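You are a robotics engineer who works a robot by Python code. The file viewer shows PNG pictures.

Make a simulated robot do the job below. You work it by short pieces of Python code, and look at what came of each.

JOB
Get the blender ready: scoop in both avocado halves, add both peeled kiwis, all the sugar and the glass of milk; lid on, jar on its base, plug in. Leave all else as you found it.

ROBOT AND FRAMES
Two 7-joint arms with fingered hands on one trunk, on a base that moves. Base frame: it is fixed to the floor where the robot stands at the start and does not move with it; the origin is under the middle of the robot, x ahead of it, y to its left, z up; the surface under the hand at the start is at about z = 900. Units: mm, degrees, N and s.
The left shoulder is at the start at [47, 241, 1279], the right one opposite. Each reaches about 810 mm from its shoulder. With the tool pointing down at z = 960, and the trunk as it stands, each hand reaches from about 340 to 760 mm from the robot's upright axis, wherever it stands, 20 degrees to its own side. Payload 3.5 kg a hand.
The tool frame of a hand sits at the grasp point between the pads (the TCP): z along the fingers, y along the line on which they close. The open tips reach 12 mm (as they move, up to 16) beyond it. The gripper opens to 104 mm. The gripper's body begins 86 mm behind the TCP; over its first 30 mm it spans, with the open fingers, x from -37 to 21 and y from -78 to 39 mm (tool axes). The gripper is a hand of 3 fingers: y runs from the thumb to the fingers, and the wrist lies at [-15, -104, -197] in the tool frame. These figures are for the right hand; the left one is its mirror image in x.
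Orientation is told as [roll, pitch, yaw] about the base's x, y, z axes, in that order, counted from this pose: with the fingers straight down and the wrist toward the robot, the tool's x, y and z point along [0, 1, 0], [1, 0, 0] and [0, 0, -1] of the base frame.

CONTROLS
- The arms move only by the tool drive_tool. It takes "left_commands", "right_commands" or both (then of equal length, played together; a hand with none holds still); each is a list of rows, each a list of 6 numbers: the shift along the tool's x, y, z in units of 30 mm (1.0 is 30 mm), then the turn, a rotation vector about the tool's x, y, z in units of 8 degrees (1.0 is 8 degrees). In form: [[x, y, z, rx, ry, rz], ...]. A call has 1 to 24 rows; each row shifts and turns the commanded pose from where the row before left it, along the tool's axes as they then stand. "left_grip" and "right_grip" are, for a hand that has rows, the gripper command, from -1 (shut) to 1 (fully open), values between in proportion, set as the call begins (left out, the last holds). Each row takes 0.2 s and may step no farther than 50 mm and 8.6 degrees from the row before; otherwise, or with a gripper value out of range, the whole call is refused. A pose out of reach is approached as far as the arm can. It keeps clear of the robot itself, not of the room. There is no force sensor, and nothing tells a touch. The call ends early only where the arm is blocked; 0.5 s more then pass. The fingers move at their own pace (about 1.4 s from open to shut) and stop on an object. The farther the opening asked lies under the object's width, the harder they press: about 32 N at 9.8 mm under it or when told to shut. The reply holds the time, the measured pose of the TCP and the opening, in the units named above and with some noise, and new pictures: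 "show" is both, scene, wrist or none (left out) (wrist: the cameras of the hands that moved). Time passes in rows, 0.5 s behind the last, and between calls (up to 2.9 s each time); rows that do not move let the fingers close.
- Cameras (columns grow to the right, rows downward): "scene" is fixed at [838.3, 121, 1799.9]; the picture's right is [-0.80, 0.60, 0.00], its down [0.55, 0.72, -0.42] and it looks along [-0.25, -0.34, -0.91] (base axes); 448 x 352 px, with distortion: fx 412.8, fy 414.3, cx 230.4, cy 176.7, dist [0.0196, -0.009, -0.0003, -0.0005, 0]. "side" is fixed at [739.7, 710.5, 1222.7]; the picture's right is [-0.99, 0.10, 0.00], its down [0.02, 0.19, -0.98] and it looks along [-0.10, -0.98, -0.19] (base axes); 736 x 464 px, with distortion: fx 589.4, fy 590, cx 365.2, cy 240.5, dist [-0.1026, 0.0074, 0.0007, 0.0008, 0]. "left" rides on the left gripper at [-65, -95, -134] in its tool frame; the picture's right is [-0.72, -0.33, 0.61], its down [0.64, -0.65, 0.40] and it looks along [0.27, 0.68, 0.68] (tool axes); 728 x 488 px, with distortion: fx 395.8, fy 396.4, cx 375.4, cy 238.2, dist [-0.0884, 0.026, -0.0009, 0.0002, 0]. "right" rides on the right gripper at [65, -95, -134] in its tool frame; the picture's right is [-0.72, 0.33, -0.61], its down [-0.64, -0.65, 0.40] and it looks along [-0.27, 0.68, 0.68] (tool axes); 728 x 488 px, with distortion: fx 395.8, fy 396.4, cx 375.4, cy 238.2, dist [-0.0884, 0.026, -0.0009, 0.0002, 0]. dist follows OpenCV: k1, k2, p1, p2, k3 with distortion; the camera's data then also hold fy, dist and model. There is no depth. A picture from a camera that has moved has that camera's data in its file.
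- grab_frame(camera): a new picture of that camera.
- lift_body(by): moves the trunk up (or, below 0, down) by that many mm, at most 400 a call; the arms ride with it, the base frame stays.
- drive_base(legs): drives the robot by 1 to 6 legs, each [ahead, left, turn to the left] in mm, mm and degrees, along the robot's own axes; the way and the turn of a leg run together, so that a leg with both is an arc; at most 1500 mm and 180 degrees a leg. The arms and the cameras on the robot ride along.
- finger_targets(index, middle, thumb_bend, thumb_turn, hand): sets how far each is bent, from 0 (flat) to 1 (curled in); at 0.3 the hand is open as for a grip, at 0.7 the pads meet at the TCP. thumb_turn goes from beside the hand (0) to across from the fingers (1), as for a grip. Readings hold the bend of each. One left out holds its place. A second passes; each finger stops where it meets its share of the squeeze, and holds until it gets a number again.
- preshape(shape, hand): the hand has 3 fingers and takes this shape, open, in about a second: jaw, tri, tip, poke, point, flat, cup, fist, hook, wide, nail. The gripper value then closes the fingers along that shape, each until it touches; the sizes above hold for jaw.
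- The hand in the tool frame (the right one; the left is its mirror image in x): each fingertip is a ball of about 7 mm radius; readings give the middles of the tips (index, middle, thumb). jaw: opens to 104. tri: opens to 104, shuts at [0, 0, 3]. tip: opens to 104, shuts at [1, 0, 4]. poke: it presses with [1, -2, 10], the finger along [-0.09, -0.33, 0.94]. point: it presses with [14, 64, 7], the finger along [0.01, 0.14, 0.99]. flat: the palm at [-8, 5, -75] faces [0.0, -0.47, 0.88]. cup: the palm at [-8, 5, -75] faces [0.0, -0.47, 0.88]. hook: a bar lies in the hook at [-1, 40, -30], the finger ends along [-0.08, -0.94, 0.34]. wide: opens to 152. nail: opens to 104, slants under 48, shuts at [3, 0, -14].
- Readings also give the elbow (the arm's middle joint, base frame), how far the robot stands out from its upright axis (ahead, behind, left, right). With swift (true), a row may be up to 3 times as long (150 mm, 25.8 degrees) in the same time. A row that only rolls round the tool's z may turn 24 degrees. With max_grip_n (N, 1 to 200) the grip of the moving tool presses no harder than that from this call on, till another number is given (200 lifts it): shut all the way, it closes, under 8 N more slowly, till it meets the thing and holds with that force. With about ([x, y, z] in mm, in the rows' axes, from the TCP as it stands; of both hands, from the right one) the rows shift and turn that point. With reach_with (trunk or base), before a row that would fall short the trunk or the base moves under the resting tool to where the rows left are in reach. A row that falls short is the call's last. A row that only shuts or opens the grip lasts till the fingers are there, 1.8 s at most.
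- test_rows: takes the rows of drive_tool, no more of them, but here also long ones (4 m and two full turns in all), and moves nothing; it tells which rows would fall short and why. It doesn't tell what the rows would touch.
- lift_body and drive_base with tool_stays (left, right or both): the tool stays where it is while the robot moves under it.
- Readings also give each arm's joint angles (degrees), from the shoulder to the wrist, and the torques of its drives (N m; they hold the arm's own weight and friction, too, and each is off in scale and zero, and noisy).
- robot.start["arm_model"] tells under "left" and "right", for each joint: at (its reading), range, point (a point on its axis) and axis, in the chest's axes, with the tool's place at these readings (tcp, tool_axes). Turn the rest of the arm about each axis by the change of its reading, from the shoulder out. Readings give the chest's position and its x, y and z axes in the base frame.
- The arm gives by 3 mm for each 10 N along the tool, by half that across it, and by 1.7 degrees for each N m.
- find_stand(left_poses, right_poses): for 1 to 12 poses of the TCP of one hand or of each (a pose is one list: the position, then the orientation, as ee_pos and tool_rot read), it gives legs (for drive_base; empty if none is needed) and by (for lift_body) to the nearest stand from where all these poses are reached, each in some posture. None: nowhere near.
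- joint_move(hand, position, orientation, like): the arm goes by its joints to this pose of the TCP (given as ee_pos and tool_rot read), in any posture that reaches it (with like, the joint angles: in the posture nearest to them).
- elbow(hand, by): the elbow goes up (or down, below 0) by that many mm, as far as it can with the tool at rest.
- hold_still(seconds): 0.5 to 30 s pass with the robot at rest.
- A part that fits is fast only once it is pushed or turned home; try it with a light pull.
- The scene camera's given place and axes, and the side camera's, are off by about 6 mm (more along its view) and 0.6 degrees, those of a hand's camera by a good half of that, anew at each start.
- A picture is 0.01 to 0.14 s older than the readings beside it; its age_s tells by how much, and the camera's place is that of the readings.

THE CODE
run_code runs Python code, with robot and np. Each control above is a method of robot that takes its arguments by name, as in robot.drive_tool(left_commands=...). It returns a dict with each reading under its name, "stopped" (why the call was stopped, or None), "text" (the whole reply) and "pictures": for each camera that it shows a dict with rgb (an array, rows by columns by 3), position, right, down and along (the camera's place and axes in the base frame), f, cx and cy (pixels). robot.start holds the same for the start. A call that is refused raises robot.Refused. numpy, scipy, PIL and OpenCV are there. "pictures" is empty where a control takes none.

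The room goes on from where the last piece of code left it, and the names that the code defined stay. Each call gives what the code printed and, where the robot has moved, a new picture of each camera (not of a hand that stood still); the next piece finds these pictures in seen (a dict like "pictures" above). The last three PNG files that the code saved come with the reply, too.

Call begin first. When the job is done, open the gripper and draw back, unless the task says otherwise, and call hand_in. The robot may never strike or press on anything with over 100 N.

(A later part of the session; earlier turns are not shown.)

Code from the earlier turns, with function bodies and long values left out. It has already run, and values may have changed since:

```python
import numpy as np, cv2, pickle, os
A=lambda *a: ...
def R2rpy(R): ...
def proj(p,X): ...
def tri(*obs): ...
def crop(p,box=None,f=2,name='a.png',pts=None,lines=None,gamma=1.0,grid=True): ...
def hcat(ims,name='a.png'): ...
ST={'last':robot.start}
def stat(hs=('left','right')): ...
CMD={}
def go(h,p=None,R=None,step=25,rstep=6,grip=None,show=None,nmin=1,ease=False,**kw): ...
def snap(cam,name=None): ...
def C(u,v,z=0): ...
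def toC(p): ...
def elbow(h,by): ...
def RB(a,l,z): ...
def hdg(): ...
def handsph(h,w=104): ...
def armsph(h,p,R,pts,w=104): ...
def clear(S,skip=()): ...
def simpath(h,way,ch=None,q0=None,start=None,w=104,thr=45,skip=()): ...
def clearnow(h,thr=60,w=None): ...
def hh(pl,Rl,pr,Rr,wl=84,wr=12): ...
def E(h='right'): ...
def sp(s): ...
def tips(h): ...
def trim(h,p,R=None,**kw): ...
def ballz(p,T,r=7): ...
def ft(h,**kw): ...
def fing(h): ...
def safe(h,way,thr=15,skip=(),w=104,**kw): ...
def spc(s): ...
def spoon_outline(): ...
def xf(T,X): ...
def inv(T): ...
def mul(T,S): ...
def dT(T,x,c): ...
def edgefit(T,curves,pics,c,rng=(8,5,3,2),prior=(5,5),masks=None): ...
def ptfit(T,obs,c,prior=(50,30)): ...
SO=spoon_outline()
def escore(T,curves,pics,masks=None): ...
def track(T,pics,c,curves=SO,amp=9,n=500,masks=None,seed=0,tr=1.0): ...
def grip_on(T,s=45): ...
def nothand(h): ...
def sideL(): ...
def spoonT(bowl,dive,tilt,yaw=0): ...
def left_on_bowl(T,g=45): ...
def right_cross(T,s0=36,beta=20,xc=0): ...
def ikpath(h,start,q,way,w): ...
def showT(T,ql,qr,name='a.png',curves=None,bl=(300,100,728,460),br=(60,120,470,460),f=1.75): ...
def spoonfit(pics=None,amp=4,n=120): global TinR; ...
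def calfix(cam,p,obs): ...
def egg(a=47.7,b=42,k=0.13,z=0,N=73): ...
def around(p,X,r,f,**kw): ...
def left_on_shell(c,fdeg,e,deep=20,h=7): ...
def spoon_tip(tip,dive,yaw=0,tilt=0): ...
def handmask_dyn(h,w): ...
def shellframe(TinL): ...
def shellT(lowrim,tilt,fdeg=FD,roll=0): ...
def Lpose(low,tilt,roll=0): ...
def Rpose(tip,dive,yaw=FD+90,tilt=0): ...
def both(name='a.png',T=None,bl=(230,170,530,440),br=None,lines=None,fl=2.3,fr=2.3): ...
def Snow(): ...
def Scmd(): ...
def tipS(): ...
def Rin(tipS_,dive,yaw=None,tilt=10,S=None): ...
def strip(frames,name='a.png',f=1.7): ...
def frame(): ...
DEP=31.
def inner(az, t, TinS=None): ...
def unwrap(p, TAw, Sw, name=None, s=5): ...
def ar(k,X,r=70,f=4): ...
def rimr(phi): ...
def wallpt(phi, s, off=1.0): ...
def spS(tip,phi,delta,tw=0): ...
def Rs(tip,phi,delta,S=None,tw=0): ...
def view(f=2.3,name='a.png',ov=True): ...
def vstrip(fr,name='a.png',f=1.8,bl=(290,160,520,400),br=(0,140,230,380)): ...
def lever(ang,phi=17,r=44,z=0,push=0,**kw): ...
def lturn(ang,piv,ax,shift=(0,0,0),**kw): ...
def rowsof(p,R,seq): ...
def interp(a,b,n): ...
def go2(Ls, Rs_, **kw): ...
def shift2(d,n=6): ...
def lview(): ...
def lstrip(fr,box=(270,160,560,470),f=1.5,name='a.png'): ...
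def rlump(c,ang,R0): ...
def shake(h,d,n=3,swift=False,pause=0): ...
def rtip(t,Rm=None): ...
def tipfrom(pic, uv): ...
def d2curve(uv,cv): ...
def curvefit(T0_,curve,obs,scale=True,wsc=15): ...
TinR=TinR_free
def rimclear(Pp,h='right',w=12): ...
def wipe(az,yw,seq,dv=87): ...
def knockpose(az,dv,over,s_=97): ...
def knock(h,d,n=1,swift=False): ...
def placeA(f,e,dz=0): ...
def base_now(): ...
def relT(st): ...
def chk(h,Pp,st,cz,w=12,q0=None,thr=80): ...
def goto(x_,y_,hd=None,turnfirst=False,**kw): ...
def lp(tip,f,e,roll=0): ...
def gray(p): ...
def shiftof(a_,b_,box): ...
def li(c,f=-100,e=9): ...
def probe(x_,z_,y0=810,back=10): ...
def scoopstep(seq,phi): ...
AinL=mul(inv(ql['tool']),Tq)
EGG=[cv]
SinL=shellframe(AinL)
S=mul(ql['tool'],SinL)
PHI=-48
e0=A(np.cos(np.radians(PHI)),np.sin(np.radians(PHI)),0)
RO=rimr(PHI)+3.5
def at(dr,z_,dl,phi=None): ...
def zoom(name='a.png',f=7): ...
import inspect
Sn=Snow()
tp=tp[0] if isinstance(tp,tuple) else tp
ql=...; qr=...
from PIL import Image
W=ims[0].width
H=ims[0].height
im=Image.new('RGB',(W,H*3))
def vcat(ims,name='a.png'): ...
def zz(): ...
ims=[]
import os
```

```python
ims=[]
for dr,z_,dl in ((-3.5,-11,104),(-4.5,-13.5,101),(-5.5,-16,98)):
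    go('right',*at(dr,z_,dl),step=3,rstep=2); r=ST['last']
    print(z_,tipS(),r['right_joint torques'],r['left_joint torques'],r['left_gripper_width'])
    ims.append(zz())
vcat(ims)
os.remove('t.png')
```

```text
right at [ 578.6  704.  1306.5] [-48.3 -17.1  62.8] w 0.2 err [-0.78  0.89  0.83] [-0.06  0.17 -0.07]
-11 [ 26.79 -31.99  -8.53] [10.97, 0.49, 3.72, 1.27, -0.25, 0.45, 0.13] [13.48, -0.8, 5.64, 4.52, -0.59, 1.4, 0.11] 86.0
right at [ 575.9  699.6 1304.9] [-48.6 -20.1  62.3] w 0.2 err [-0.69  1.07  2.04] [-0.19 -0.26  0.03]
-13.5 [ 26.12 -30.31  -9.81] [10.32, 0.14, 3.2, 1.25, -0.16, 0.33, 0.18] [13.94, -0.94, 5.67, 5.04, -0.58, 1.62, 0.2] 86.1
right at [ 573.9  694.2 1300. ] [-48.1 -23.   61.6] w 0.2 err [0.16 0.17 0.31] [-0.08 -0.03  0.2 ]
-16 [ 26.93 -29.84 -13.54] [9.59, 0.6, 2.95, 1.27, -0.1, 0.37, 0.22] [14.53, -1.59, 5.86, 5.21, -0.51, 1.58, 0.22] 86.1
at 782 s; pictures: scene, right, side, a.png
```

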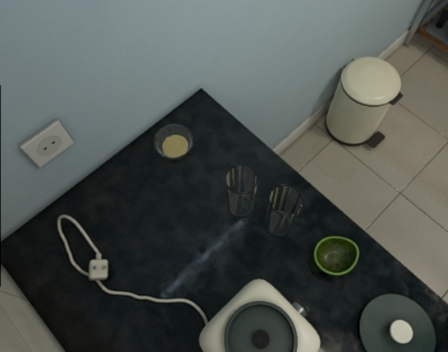

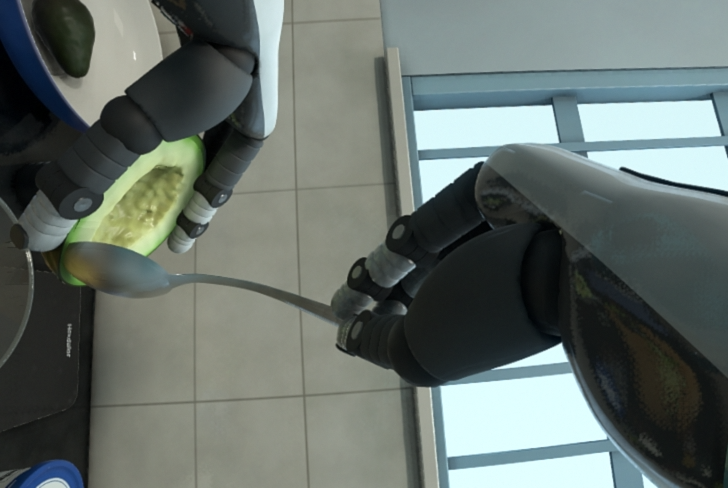

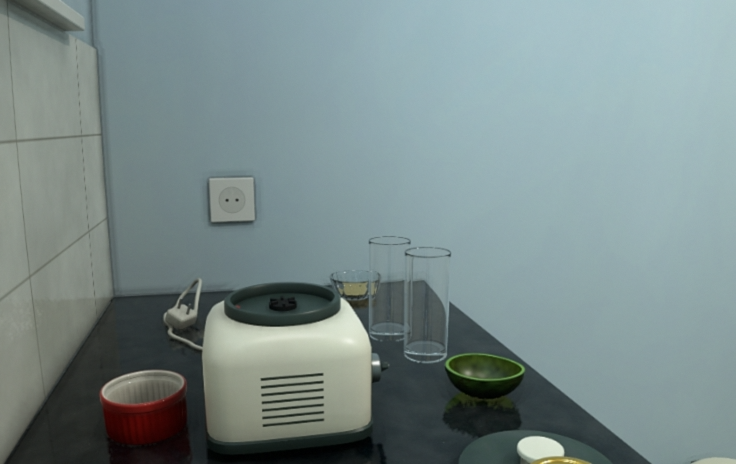

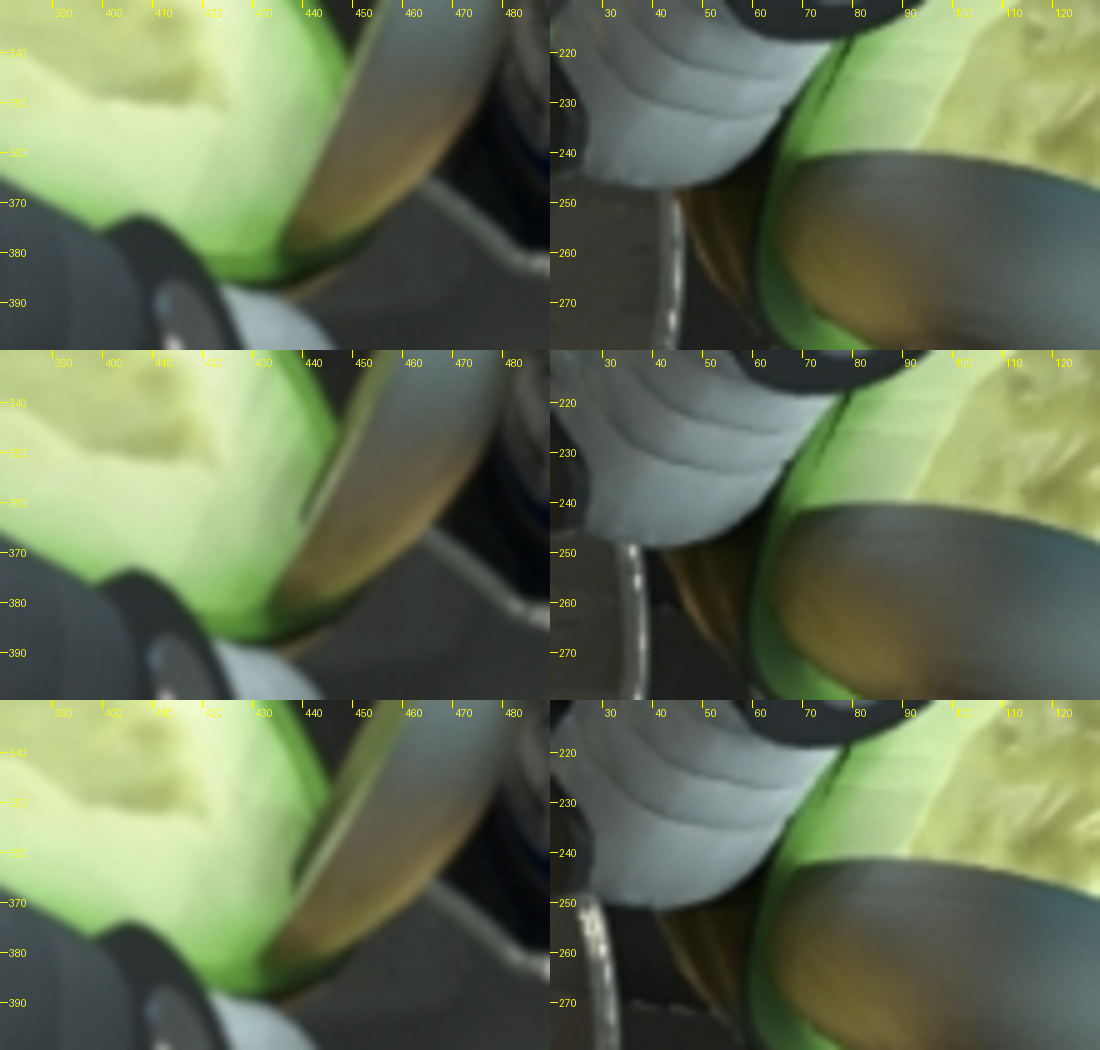

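```python
i1=None
ql,qr=both('a.png')
T_,ps_=spoonfit('both',amp=3,n=60) if False else (None,None)
print(tipS())
```

```text
[ 26.93 -29.84 -13.54]
at 782 s; pictures: a.png
```

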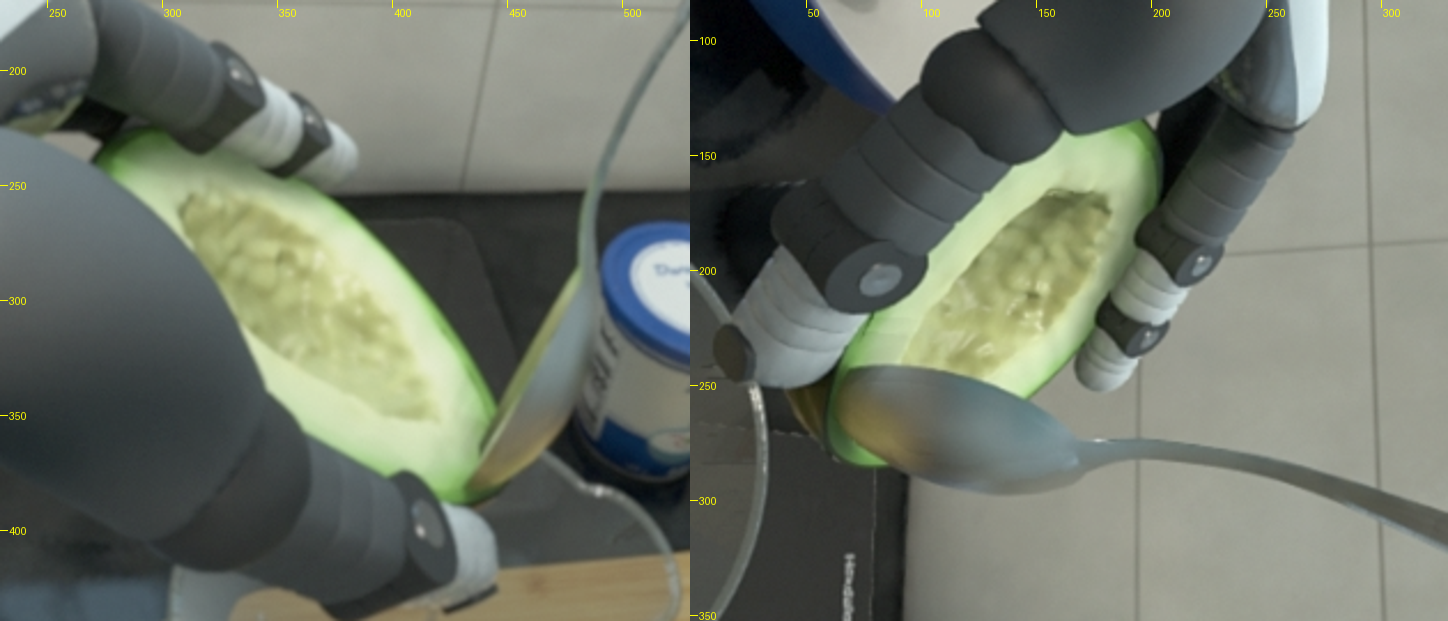

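```python
def zz2():
    ql=snap('left'); qr=snap('right'); c=proj(qr,xf(mul(ql['tool'],SinL),A(10,0,-10)))[0]
    x0=np.clip(c[0]-130,0,400); y0=np.clip(c[1]-90,0,280)
    return hcat([crop(ql,(250,205,540,425),2,None,gamma=1),crop(qr,(x0,y0,x0+290,y0+220),2,None,gamma=1)],'/tmp/t.png')
ims=[]
for dr,z_,dl in ((-7,-17,92),(-9,-18,86),(-11,-19,80)):
    go('right',*at(dr,z_,dl),step=3,rstep=2); r=ST['last']
    print(z_,tipS(),r['right_joint torques'],r['left_joint torques'],r['left_gripper_width'])
    ims.append(zz2())
vcat(ims)
```

```text
right at [ 568.3  684.4 1296.9] [-47.4 -28.8  59.7] w 0.2 err [0.34 1.02 1.1 ] [-0.05  0.06 -0.01]
-17 [ 24.94 -28.39 -14.06] [9.46, 0.57, 3.3, 1.4, 0.04, 0.39, 0.21] [14.89, -1.94, 5.56, 5.05, -0.45, 1.7, 0.21] 86.1
right at [ 563.1  674.  1290.7] [-46.7 -34.7  57.9] w 0.2 err [0.82 0.3  0.01] [-0.02 -0.09 -0.05]
-18 [ 24.92 -26.35 -15.52] [9.68, 0.27, 2.73, 1.88, -0.06, 0.38, 0.17] [15.35, -2.49, 5.72, 5.75, -0.27, 1.61, 0.22] 86.1
right at [ 556.7  663.8 1285.1] [-45.8 -40.6  55.7] w 0.2 err [ 0.15 -0.89  0.86] [-0.01 -0.32 -0.32]
-19 [ 23.48 -25.5  -15.55] [8.53, 0.43, 2.3, 2.4, 0.06, 0.58, 0.2] [14.52, -2.27, 5.63, 5.51, -0.29, 1.87, 0.23] 86.1
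at 787 s; pictures: scene, right, side, t.png, a.png
```

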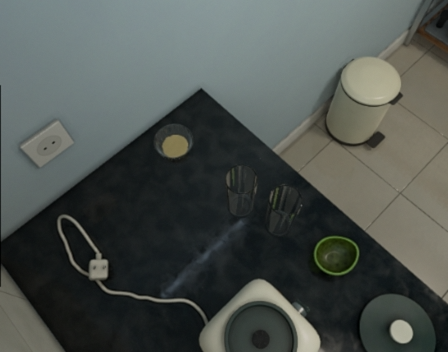

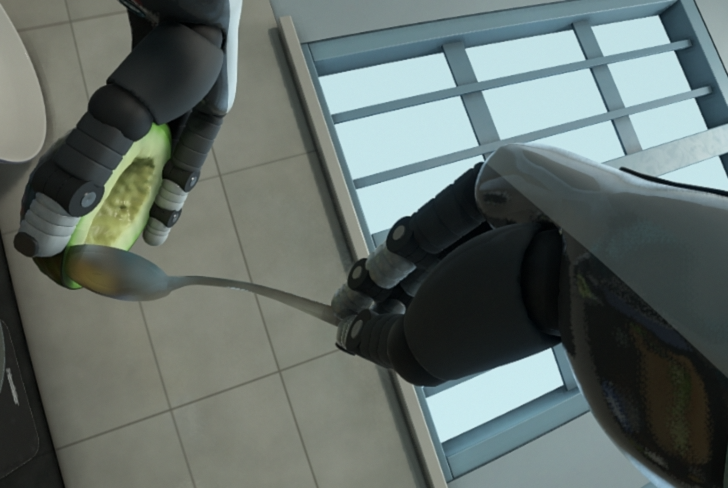

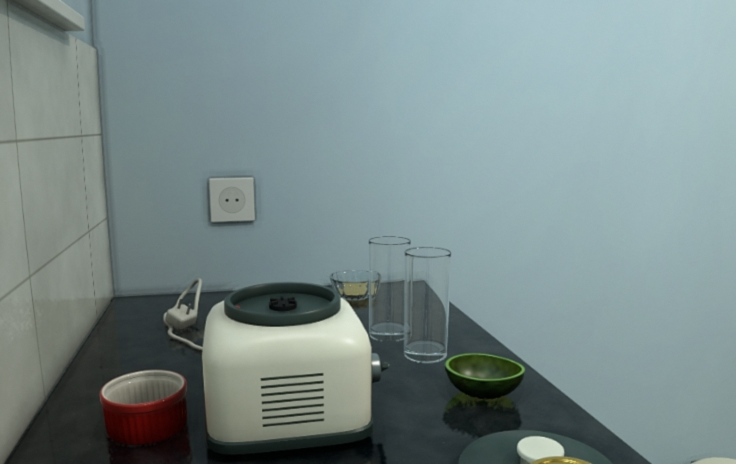

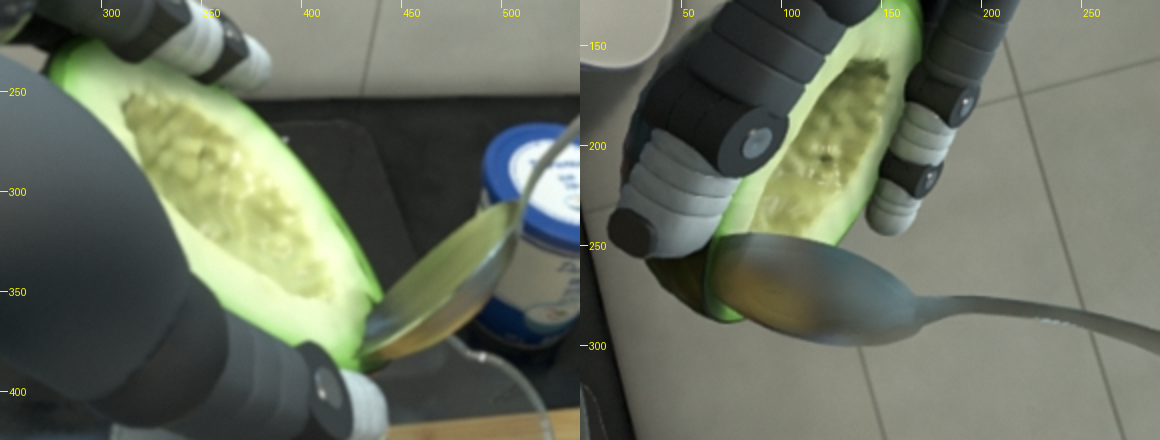

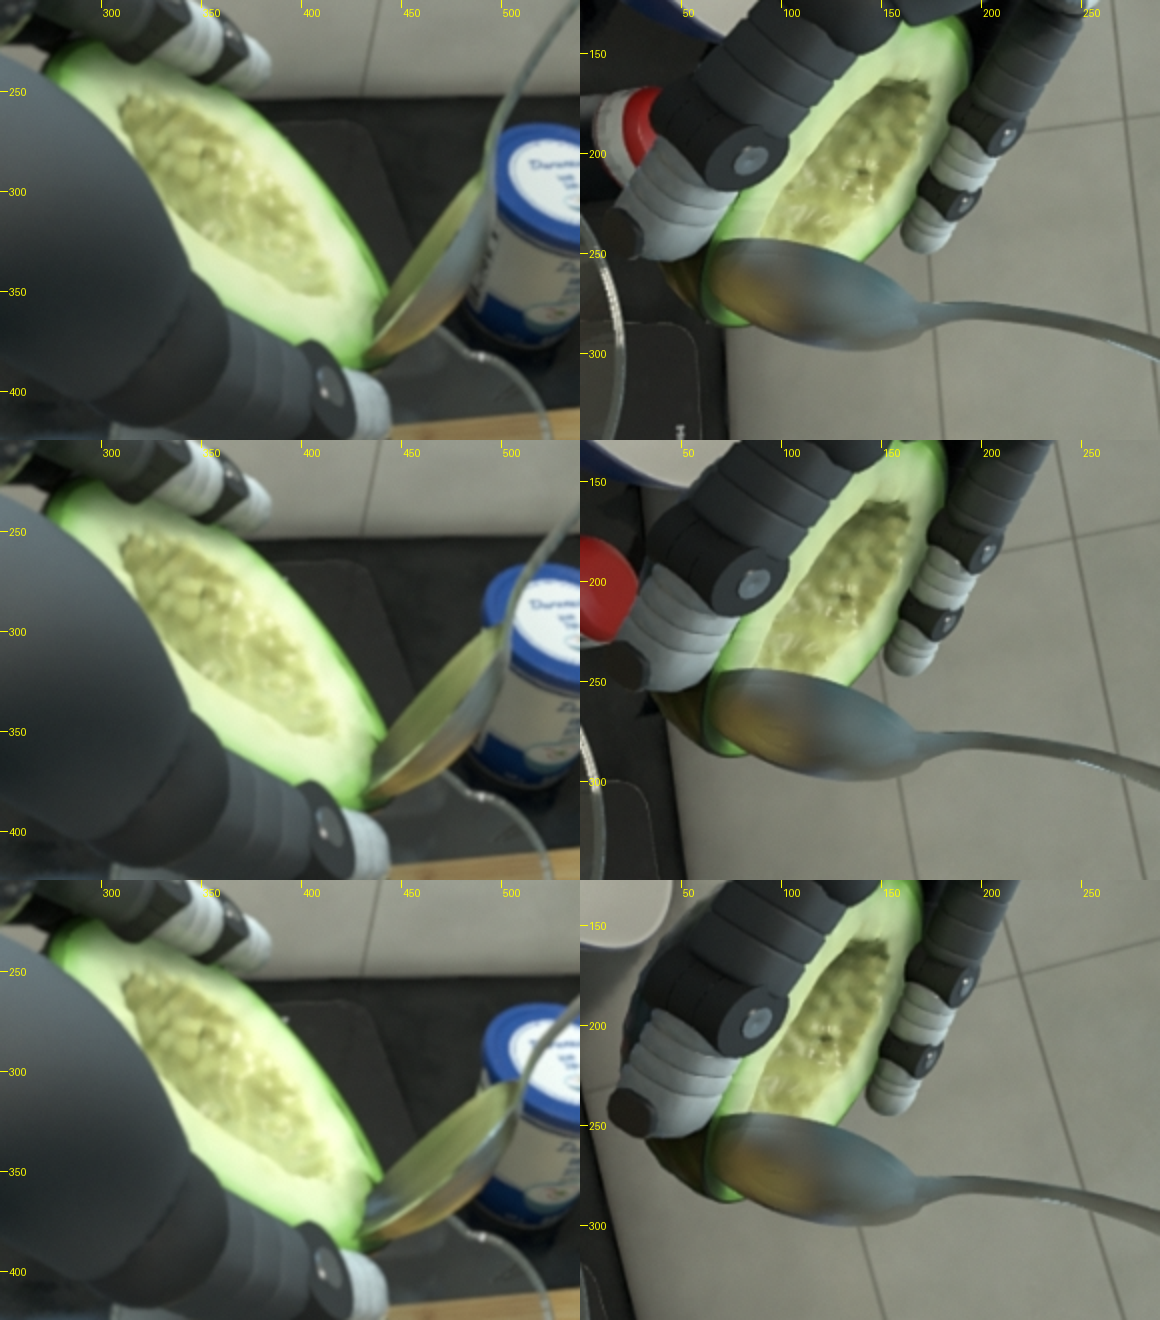

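```python
def zz2():
    ql=snap('left'); qr=snap('right'); c=proj(qr,xf(mul(ql['tool'],SinL),A(10,0,-10)))[0]
    x0=np.clip(c[0]-130,0,400); y0=np.clip(c[1]-90,0,280)
    a=crop(ql,(250,205,540,425),2,None,gamma=1); b=crop(qr,(x0,y0,x0+290,y0+220),2,None,gamma=1)
    im=Image.new('RGB',(a.width+b.width,a.height)); im.paste(a,(0,0)); im.paste(b,(a.width,0)); return im
ims=[]
for dr,z_,dl in ((-12.5,-22,79),(-14,-25,77),(-16,-28,75)):
    go('right',*at(dr,z_,dl),step=3,rstep=2); r=ST['last']
    print(z_,tipS(),r['right_joint torques'],r['left_joint torques'],r['left_gripper_width'])
    ims.append(zz2())
vcat(ims)
```

```text
right at [ 555.3  664.9 1283.9] [-45.3 -41.3  55.3] w 0.2 err [-0.64 -0.42  3.1 ] [-0.11 -0.01 -0.17]
-22 [ 20.82 -25.56 -16.57] [7.93, 0.37, 2.28, 2.1, 0.22, 0.45, 0.19] [15.09, -2.64, 5.7, 5.77, -0.26, 2.01, 0.29] 86.2
right at [ 554.3  664.  1279.3] [-45.  -43.5  54.7] w 0.2 err [ 0.07 -0.26  3.19] [ 0.05 -0.28 -0.11]
-25 [ 19.67 -23.13 -19.52] [7.98, 0.56, 2.06, 1.81, 0.12, 0.6, 0.29] [15.21, -3.01, 5.85, 5.91, -0.24, 1.96, 0.28] 86.2
right at [ 553.5  665.  1271.3] [-44.5 -45.   53.8] w 0.2 err [ 0.74  1.29 -0.14] [-0.3  -0.07 -0.2 ]
-28 [ 20.53 -21.61 -27.06] [8.86, 0.52, 3.3, 2.31, -0.46, 0.45, 0.11] [12.96, -1.38, 5.29, 4.71, -0.51, 1.25, 0.09] 86.2
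at 789 s; pictures: scene, right, side, a.png
```

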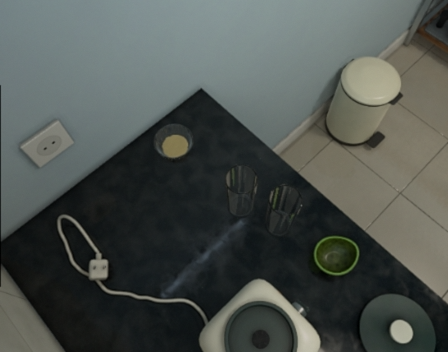

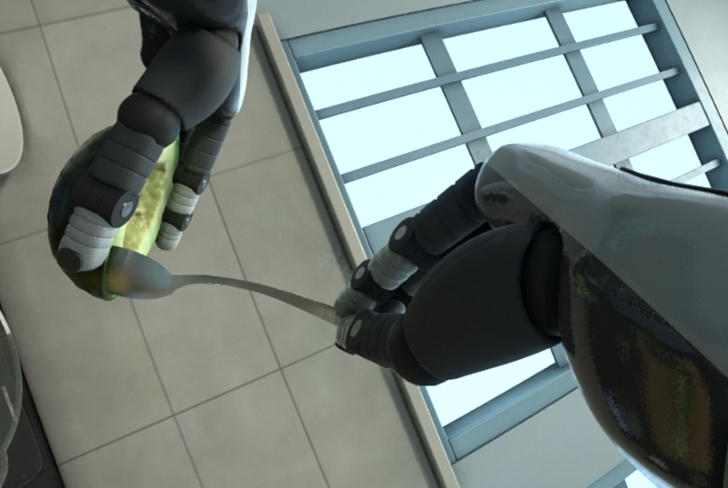

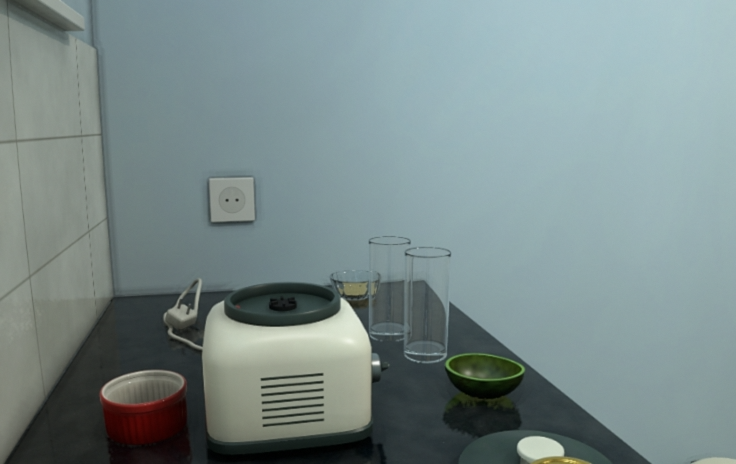

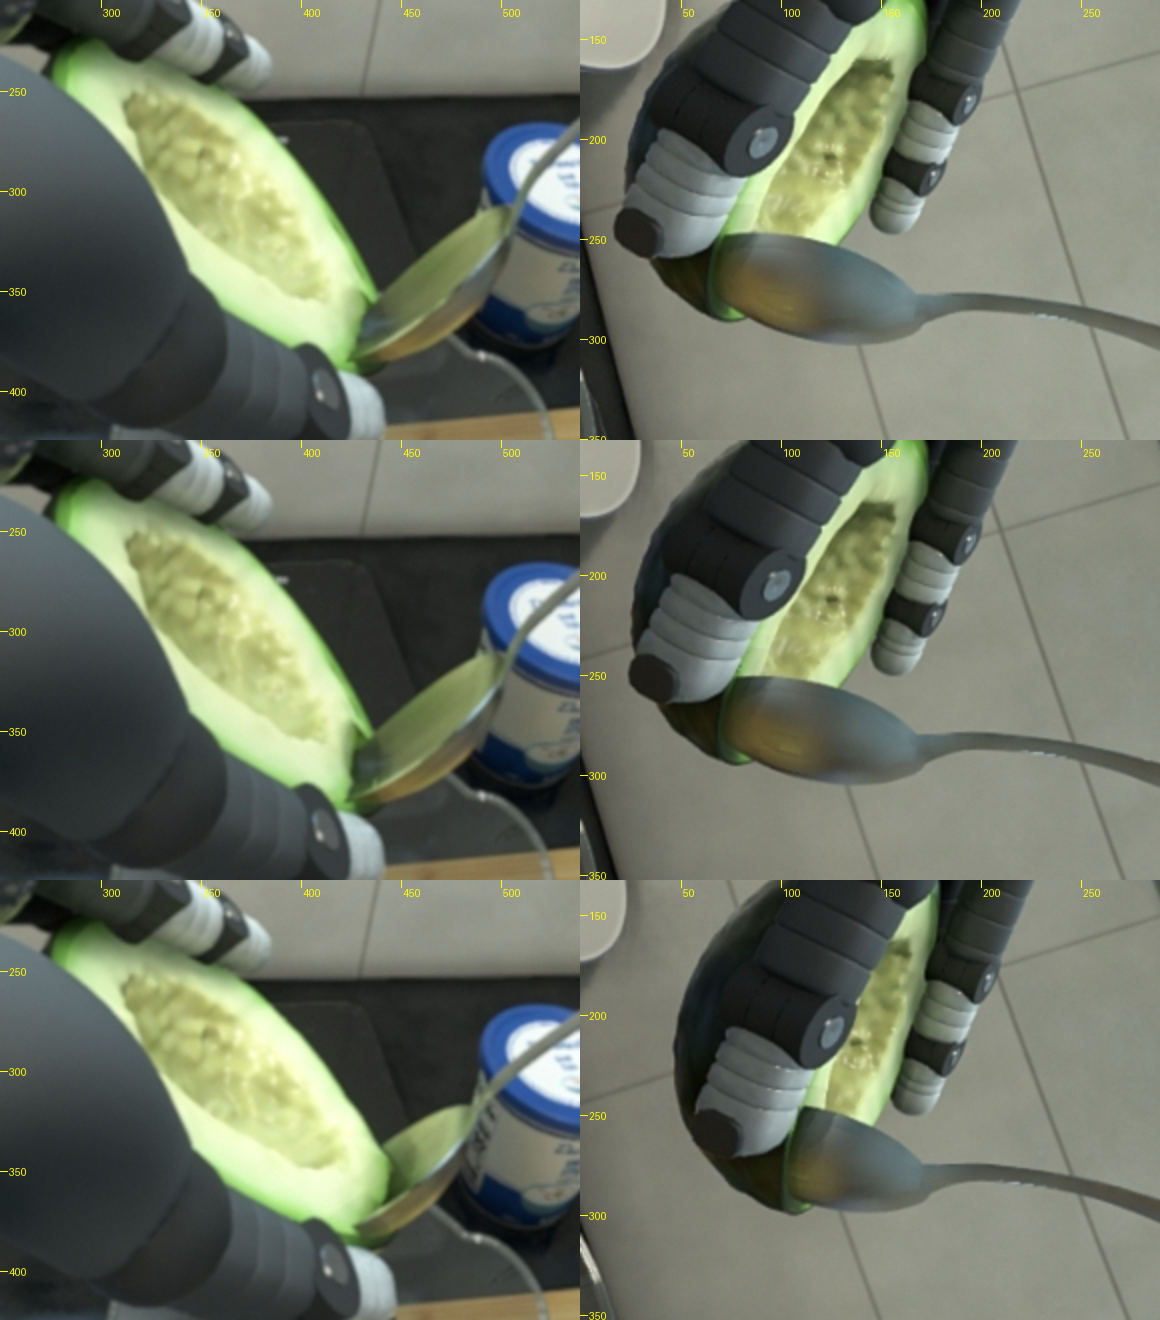

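```python
shift2((10,-4,0),3); S=(S[0]+A(10,-4,0),S[1])
print(tipS(), DEP)
for dr,z_,dl in ((-22,-30,64),(-30,-31,52),(-42,-31,40),(-55,-30,30),(-68,-26,20)):
    p,R=at(dr,z_,dl); print(dl,p.round(),R2rpy(R).round(), hh(*CMD['left'],p,R))
    chk('right',(p,R),w=5)
ql,qr=both('a.png')
```

```text
left [ 591.4  744.7 1185. ] err [-1.77 -0.88  1.09] w 86.0
right [ 562.3  660.4 1271.6] err [-0.46  0.69  0.16] w 0.2
[ 20.39 -20.5  -27.51] 31.0
64 [ 554.  649. 1255.] [-40. -56.  48.] (59, 'hand12', 'hand5')
Traceback (most recent call last):
  File "code184", line 6, in <module>
    chk('right',(p,R),w=5)
    ~~~^^^^^^^^^^^^^^^^^^^
TypeError: chk() missing 2 required positional arguments: 'st' and 'cz'
at 791 s; pictures: scene, right, left, side
```

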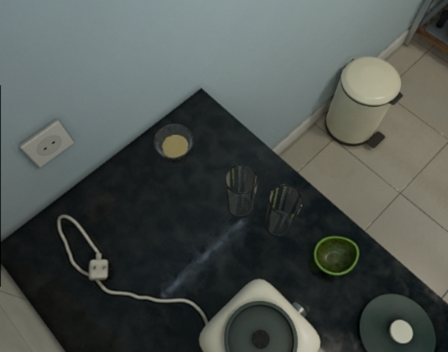

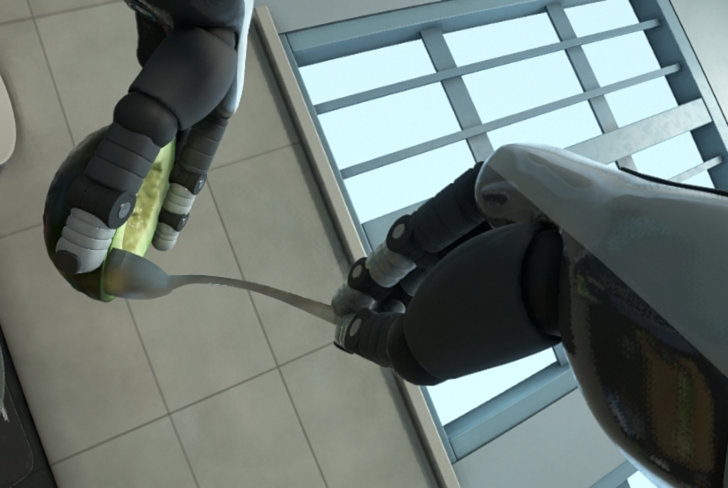

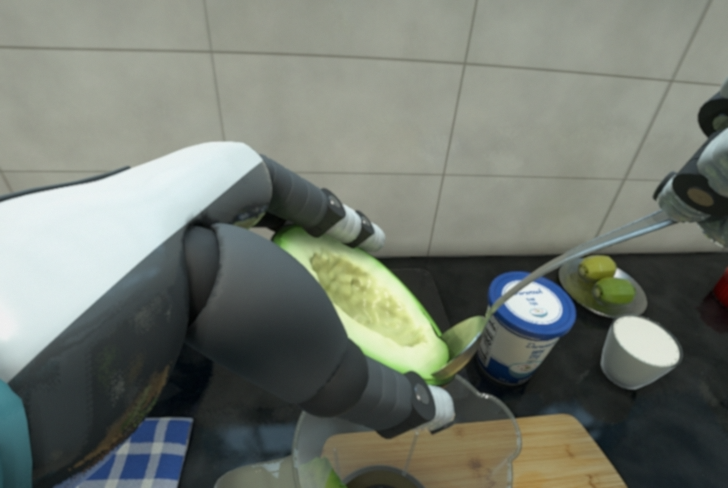

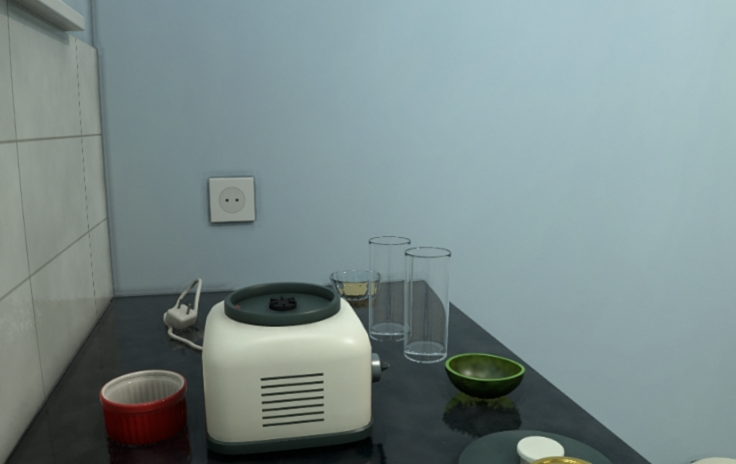

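```python
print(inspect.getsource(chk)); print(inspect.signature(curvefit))
ql=snap('left'); qr=snap('right')
TB=mul(ql['tool'],AinL); Tsp=mul(qr['tool'],TinR)
ln=[xf(TB,EGG[0])]+[xf(Tsp,c) for c in spc(36)]
hcat([crop(ql,(250,205,540,425),2.6,None,lines=ln),crop(qr,(20,110,310,330),2.6,None,lines=ln)],'a.png')
for dr,z_,dl in ((-22,-30,64),(-30,-31,52),(-42,-31,40),(-55,-30,30),(-68,-26,20)):
    p,R=at(dr,z_,dl); print(dl,p.round(),R2rpy(R).round(), hh(*CMD['left'],p,R))
    print(chk('right',(p,R),base_now(),ST['last']['chest position'][2],w=5))
```

```text
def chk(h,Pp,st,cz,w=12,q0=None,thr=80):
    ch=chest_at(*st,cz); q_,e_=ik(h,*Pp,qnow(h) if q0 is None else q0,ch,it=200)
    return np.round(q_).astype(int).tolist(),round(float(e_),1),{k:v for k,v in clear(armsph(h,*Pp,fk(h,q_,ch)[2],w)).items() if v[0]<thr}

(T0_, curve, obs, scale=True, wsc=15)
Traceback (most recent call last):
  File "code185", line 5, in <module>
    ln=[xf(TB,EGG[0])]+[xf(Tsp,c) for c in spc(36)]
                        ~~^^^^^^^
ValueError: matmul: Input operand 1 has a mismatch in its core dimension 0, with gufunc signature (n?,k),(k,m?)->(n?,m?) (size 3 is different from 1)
at 791 s; pictures: none, as the robot has not moved
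```

```python
print(type(spc(36)),len(spc(36)),type(spc(36)[0]), len(SO), type(SO[0]), np.shape(EGG[0]))
ln=[xf(TB,EGG[0])]+[xf(Tsp,c) for c in SO]
hcat([crop(ql,(250,205,540,425),2.6,None,lines=ln),crop(qr,(20,110,310,330),2.6,None,lines=ln)],'a.png')
for dr,z_,dl in ((-22,-30,64),(-30,-31,52),(-42,-31,40),(-55,-30,30),(-68,-26,20)):
    p,R=at(dr,z_,dl); print(dl,p.round(),R2rpy(R).round(), hh(*CMD['left'],p,R))
    print(chk('right',(p,R),base_now(),ST['last']['chest position'][2],w=5))
```

```text
<class 'numpy.ndarray'> 3 <class 'numpy.float64'> 2 <class 'numpy.ndarray'> (73, 3)
64 [ 554.  649. 1255.] [-40. -56.  48.] (59, 'hand12', 'hand5')
([43, 36, -62, 136, -35, -72, 48], 0.0, {})
52 [ 545.  642. 1235.] [-30. -66.  37.] (75, 'hand12', 'hand5')
([33, 35, -62, 132, -55, -69, 63], 0.0, {})
40 [ 540.  642. 1214.] [ -7. -75.  11.] (70, 'hand11', 'hand11')
([26, 30, -63, 124, -73, -70, 80], 0.1, {})
30 [ 539.  649. 1197.] [ 34. -78. -31.] (59, 'hand11', 'hand11')
([23, 25, -64, 116, -84, -74, 93], 0.1, {})
20 [ 539.  659. 1182.] [ 70. -73. -68.] (48, 'hand11', 'hand11')
([23, 19, -65, 106, -93, -79, 106], 0.0, {'jar': (63, 'hand10')})
at 791 s; pictures: a.png
```

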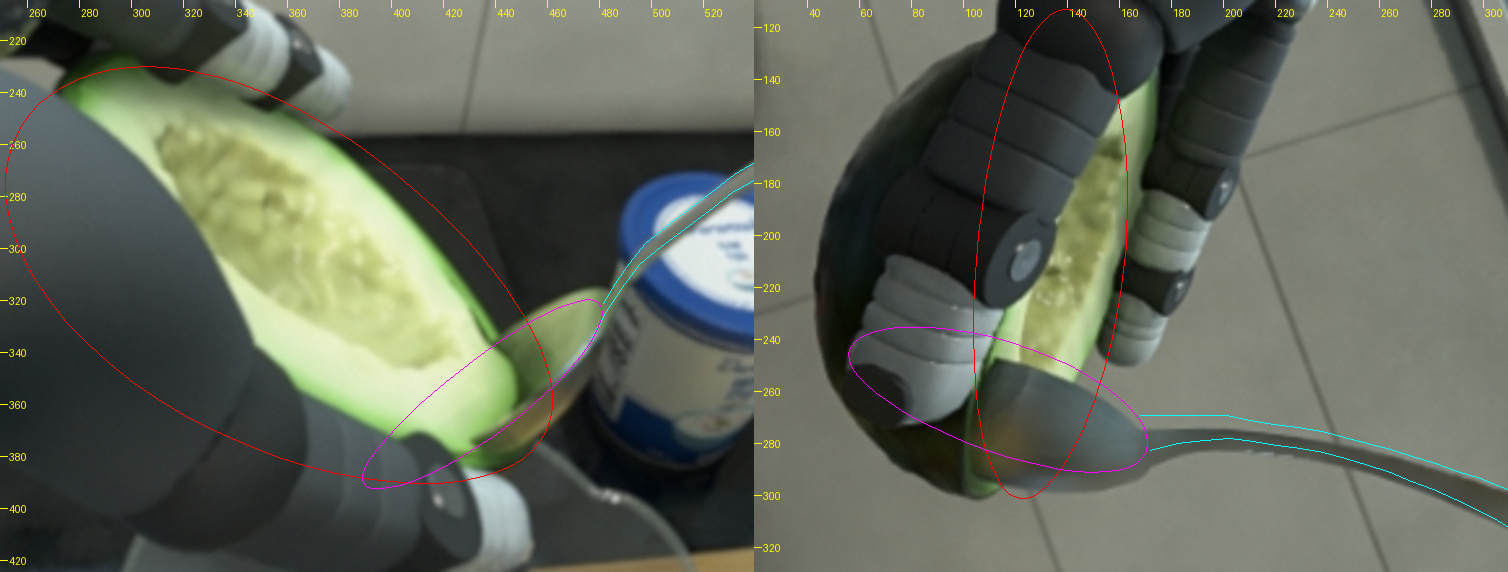

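```python
piv=tri((ql,(437,378)),(qr,(104,280)))
print(piv, xf(inv(S),piv[0])[0])
pv=xf(inv(S),piv[0])[0]
rp=float(pv[:2]@e0[:2]); zp=float(pv[2]); print(rp,zp)
ims=[]
for ang,push in ((8,3),(8,3),(8,3)):
    lever(ang,PHI,rp,zp,push); r=ST['last']
    print(tipS(),r['right_joint torques'],r['left_joint torques'],r['left_gripper_width'])
    ims.append(zz2())
vcat(ims)
```

```text
(array([ 569.48,  720.61, 1176.93]), [2.3, 2.3]) [ 28.22 -31.98  -6.59]
42.647435141525065 -6.594210818981082
right at [ 557.   653.2 1260.4] [-41.6 -52.8  49.9] w 0.2 err [ 1.05  2.3  -0.06] [-0.09 -0.18 -0.08]
[ 16.79 -15.53 -28.54] [9.53, 1.61, 4.36, 3.25, -1.02, 0.28, 0.11] [13.03, -0.49, 5.03, 3.82, -0.59, 0.87, 0.01] 86.0
right at [ 549.8  644.2 1248.8] [-36.9 -60.1  44.2] w 0.2 err [0.1  0.21 0.38] [-0.08 -0.05 -0.01]
[ 14.75 -13.91 -27.53] [8.25, 1.91, 3.83, 3.43, -0.94, 0.22, 0.12] [13.33, -1.0, 5.11, 3.97, -0.63, 0.94, 0.02] 86.0
right at [ 544.2  640.5 1235.6] [-29.7 -67.3  36. ] w 0.2 err [ 0.07  1.47 -0.02] [-0.12 -0.31  0.08]
[ 10.58  -9.98 -27.43] [7.48, 1.69, 3.01, 4.1, -0.84, 0.19, 0.1] [13.4, -0.81, 5.24, 3.98, -0.6, 0.97, 0.05] 86.2
at 795 s; pictures: scene, right, side, a.png
```

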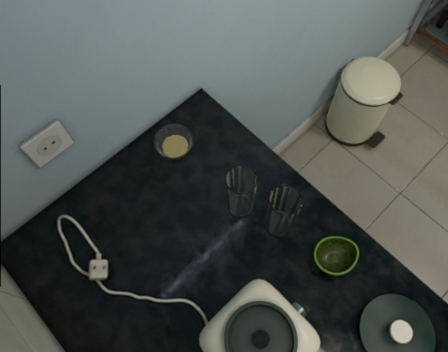

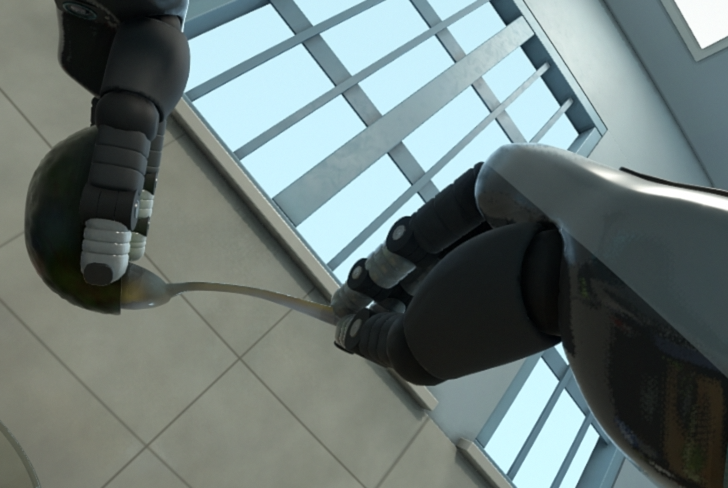

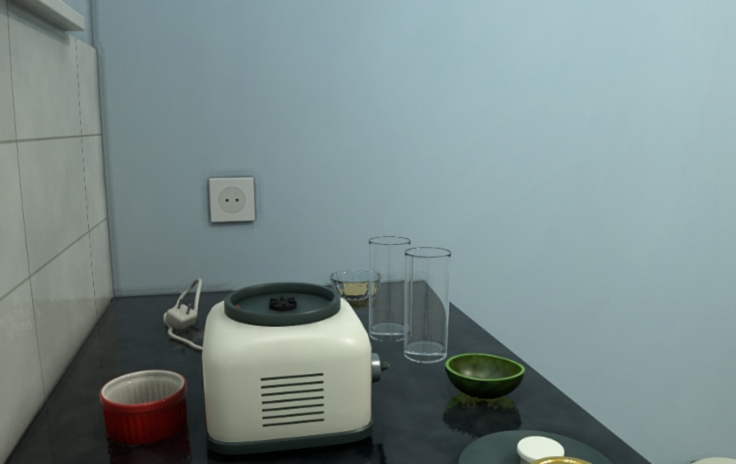

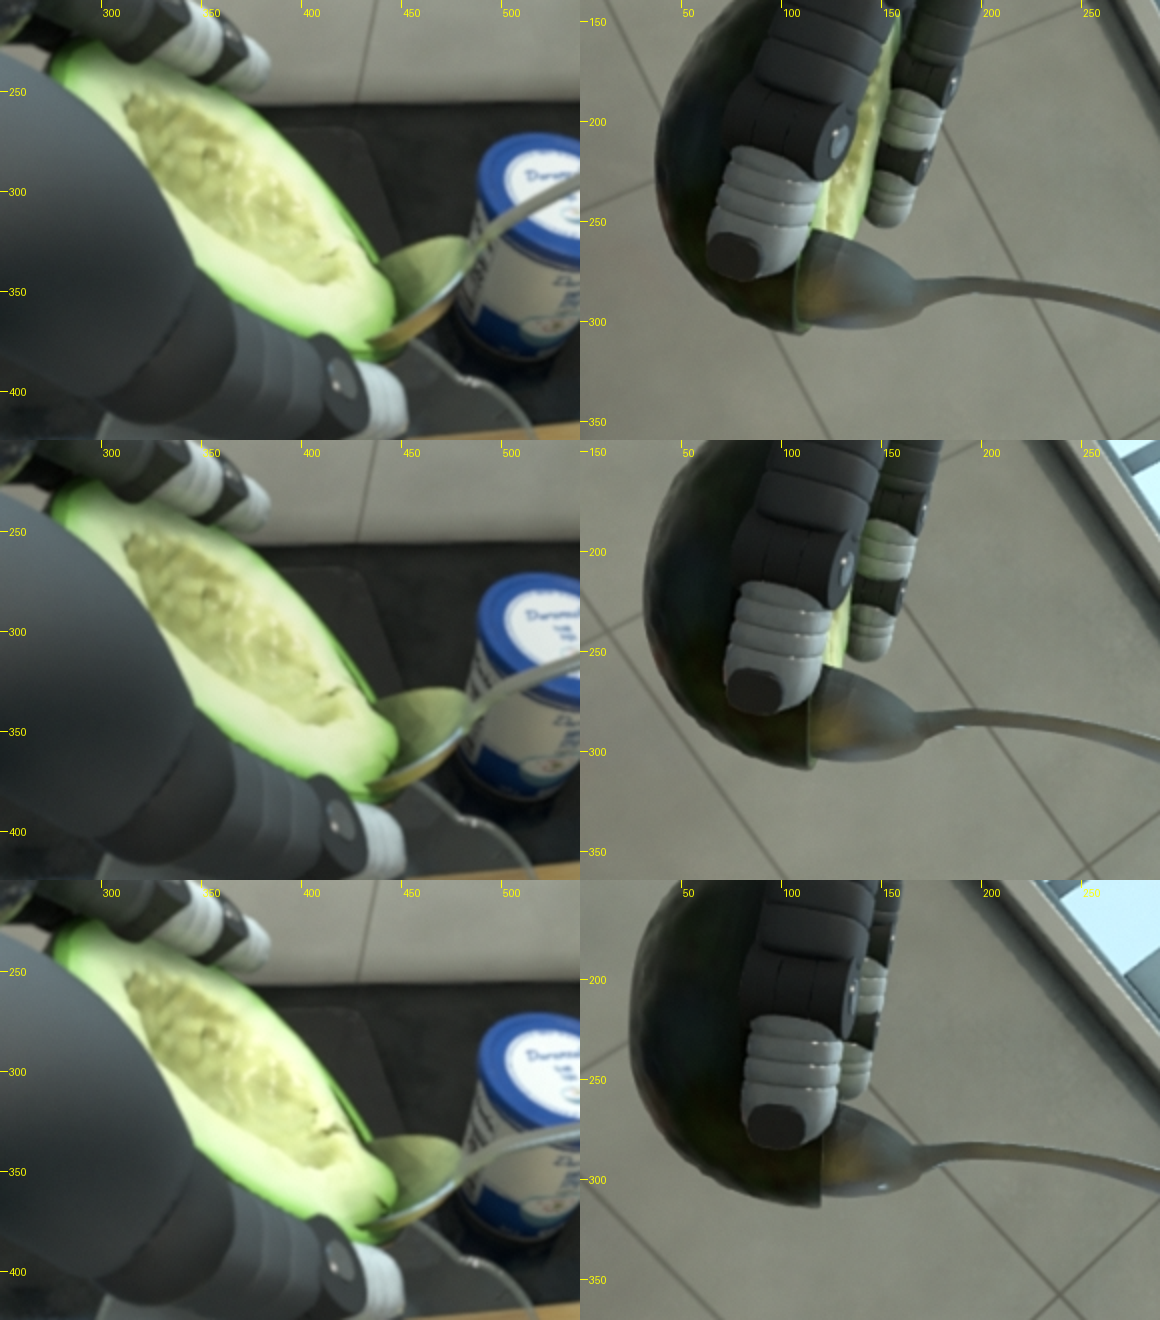

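```python
ims=[]
for ang,push in ((2,6),(2,6),(3,6)):
    lever(ang,PHI,rp,zp,push); r=ST['last']
    print(tipS(),r['right_joint torques'],r['left_joint torques'],r['left_gripper_width'])
    ims.append(zz2())
vcat(ims)
```

```text
right at [ 544.5  642.2 1231.1] [-26.9 -68.9  32.9] w 0.2 err [ 0.34 -0.29  1.31] [-0.13 -0.24  0.04]
[  9.05  -8.54 -28.98] [7.4, 0.75, 2.59, 3.38, -0.5, 0.35, 0.12] [14.36, -1.54, 5.11, 4.41, -0.21, 1.3, 0.15] 86.2
right at [ 543.2  646.5 1226.8] [-23.9 -70.6  29.9] w 0.2 err [-1.18  0.29  2.56] [-0.14 -0.36  0.3 ]
[  4.    -5.83 -31.07] [6.91, -0.13, 1.57, 3.03, -0.13, 0.65, 0.14] [14.12, -2.91, 4.6, 5.57, 0.24, 1.84, 0.17] 86.5
right at [ 543.4  649.  1221.4] [-16.4 -72.9  21.7] w 0.2 err [-0.81 -0.62  3.67] [ 0.31 -0.22 -0.09]
[  1.51  -2.84 -30.45] [6.43, -0.32, 0.81, 3.64, 0.04, 0.96, 0.21] [14.14, -4.22, 4.05, 6.52, 0.46, 2.0, 0.23] 86.6
at 801 s; pictures: scene, right, side, a.png
```

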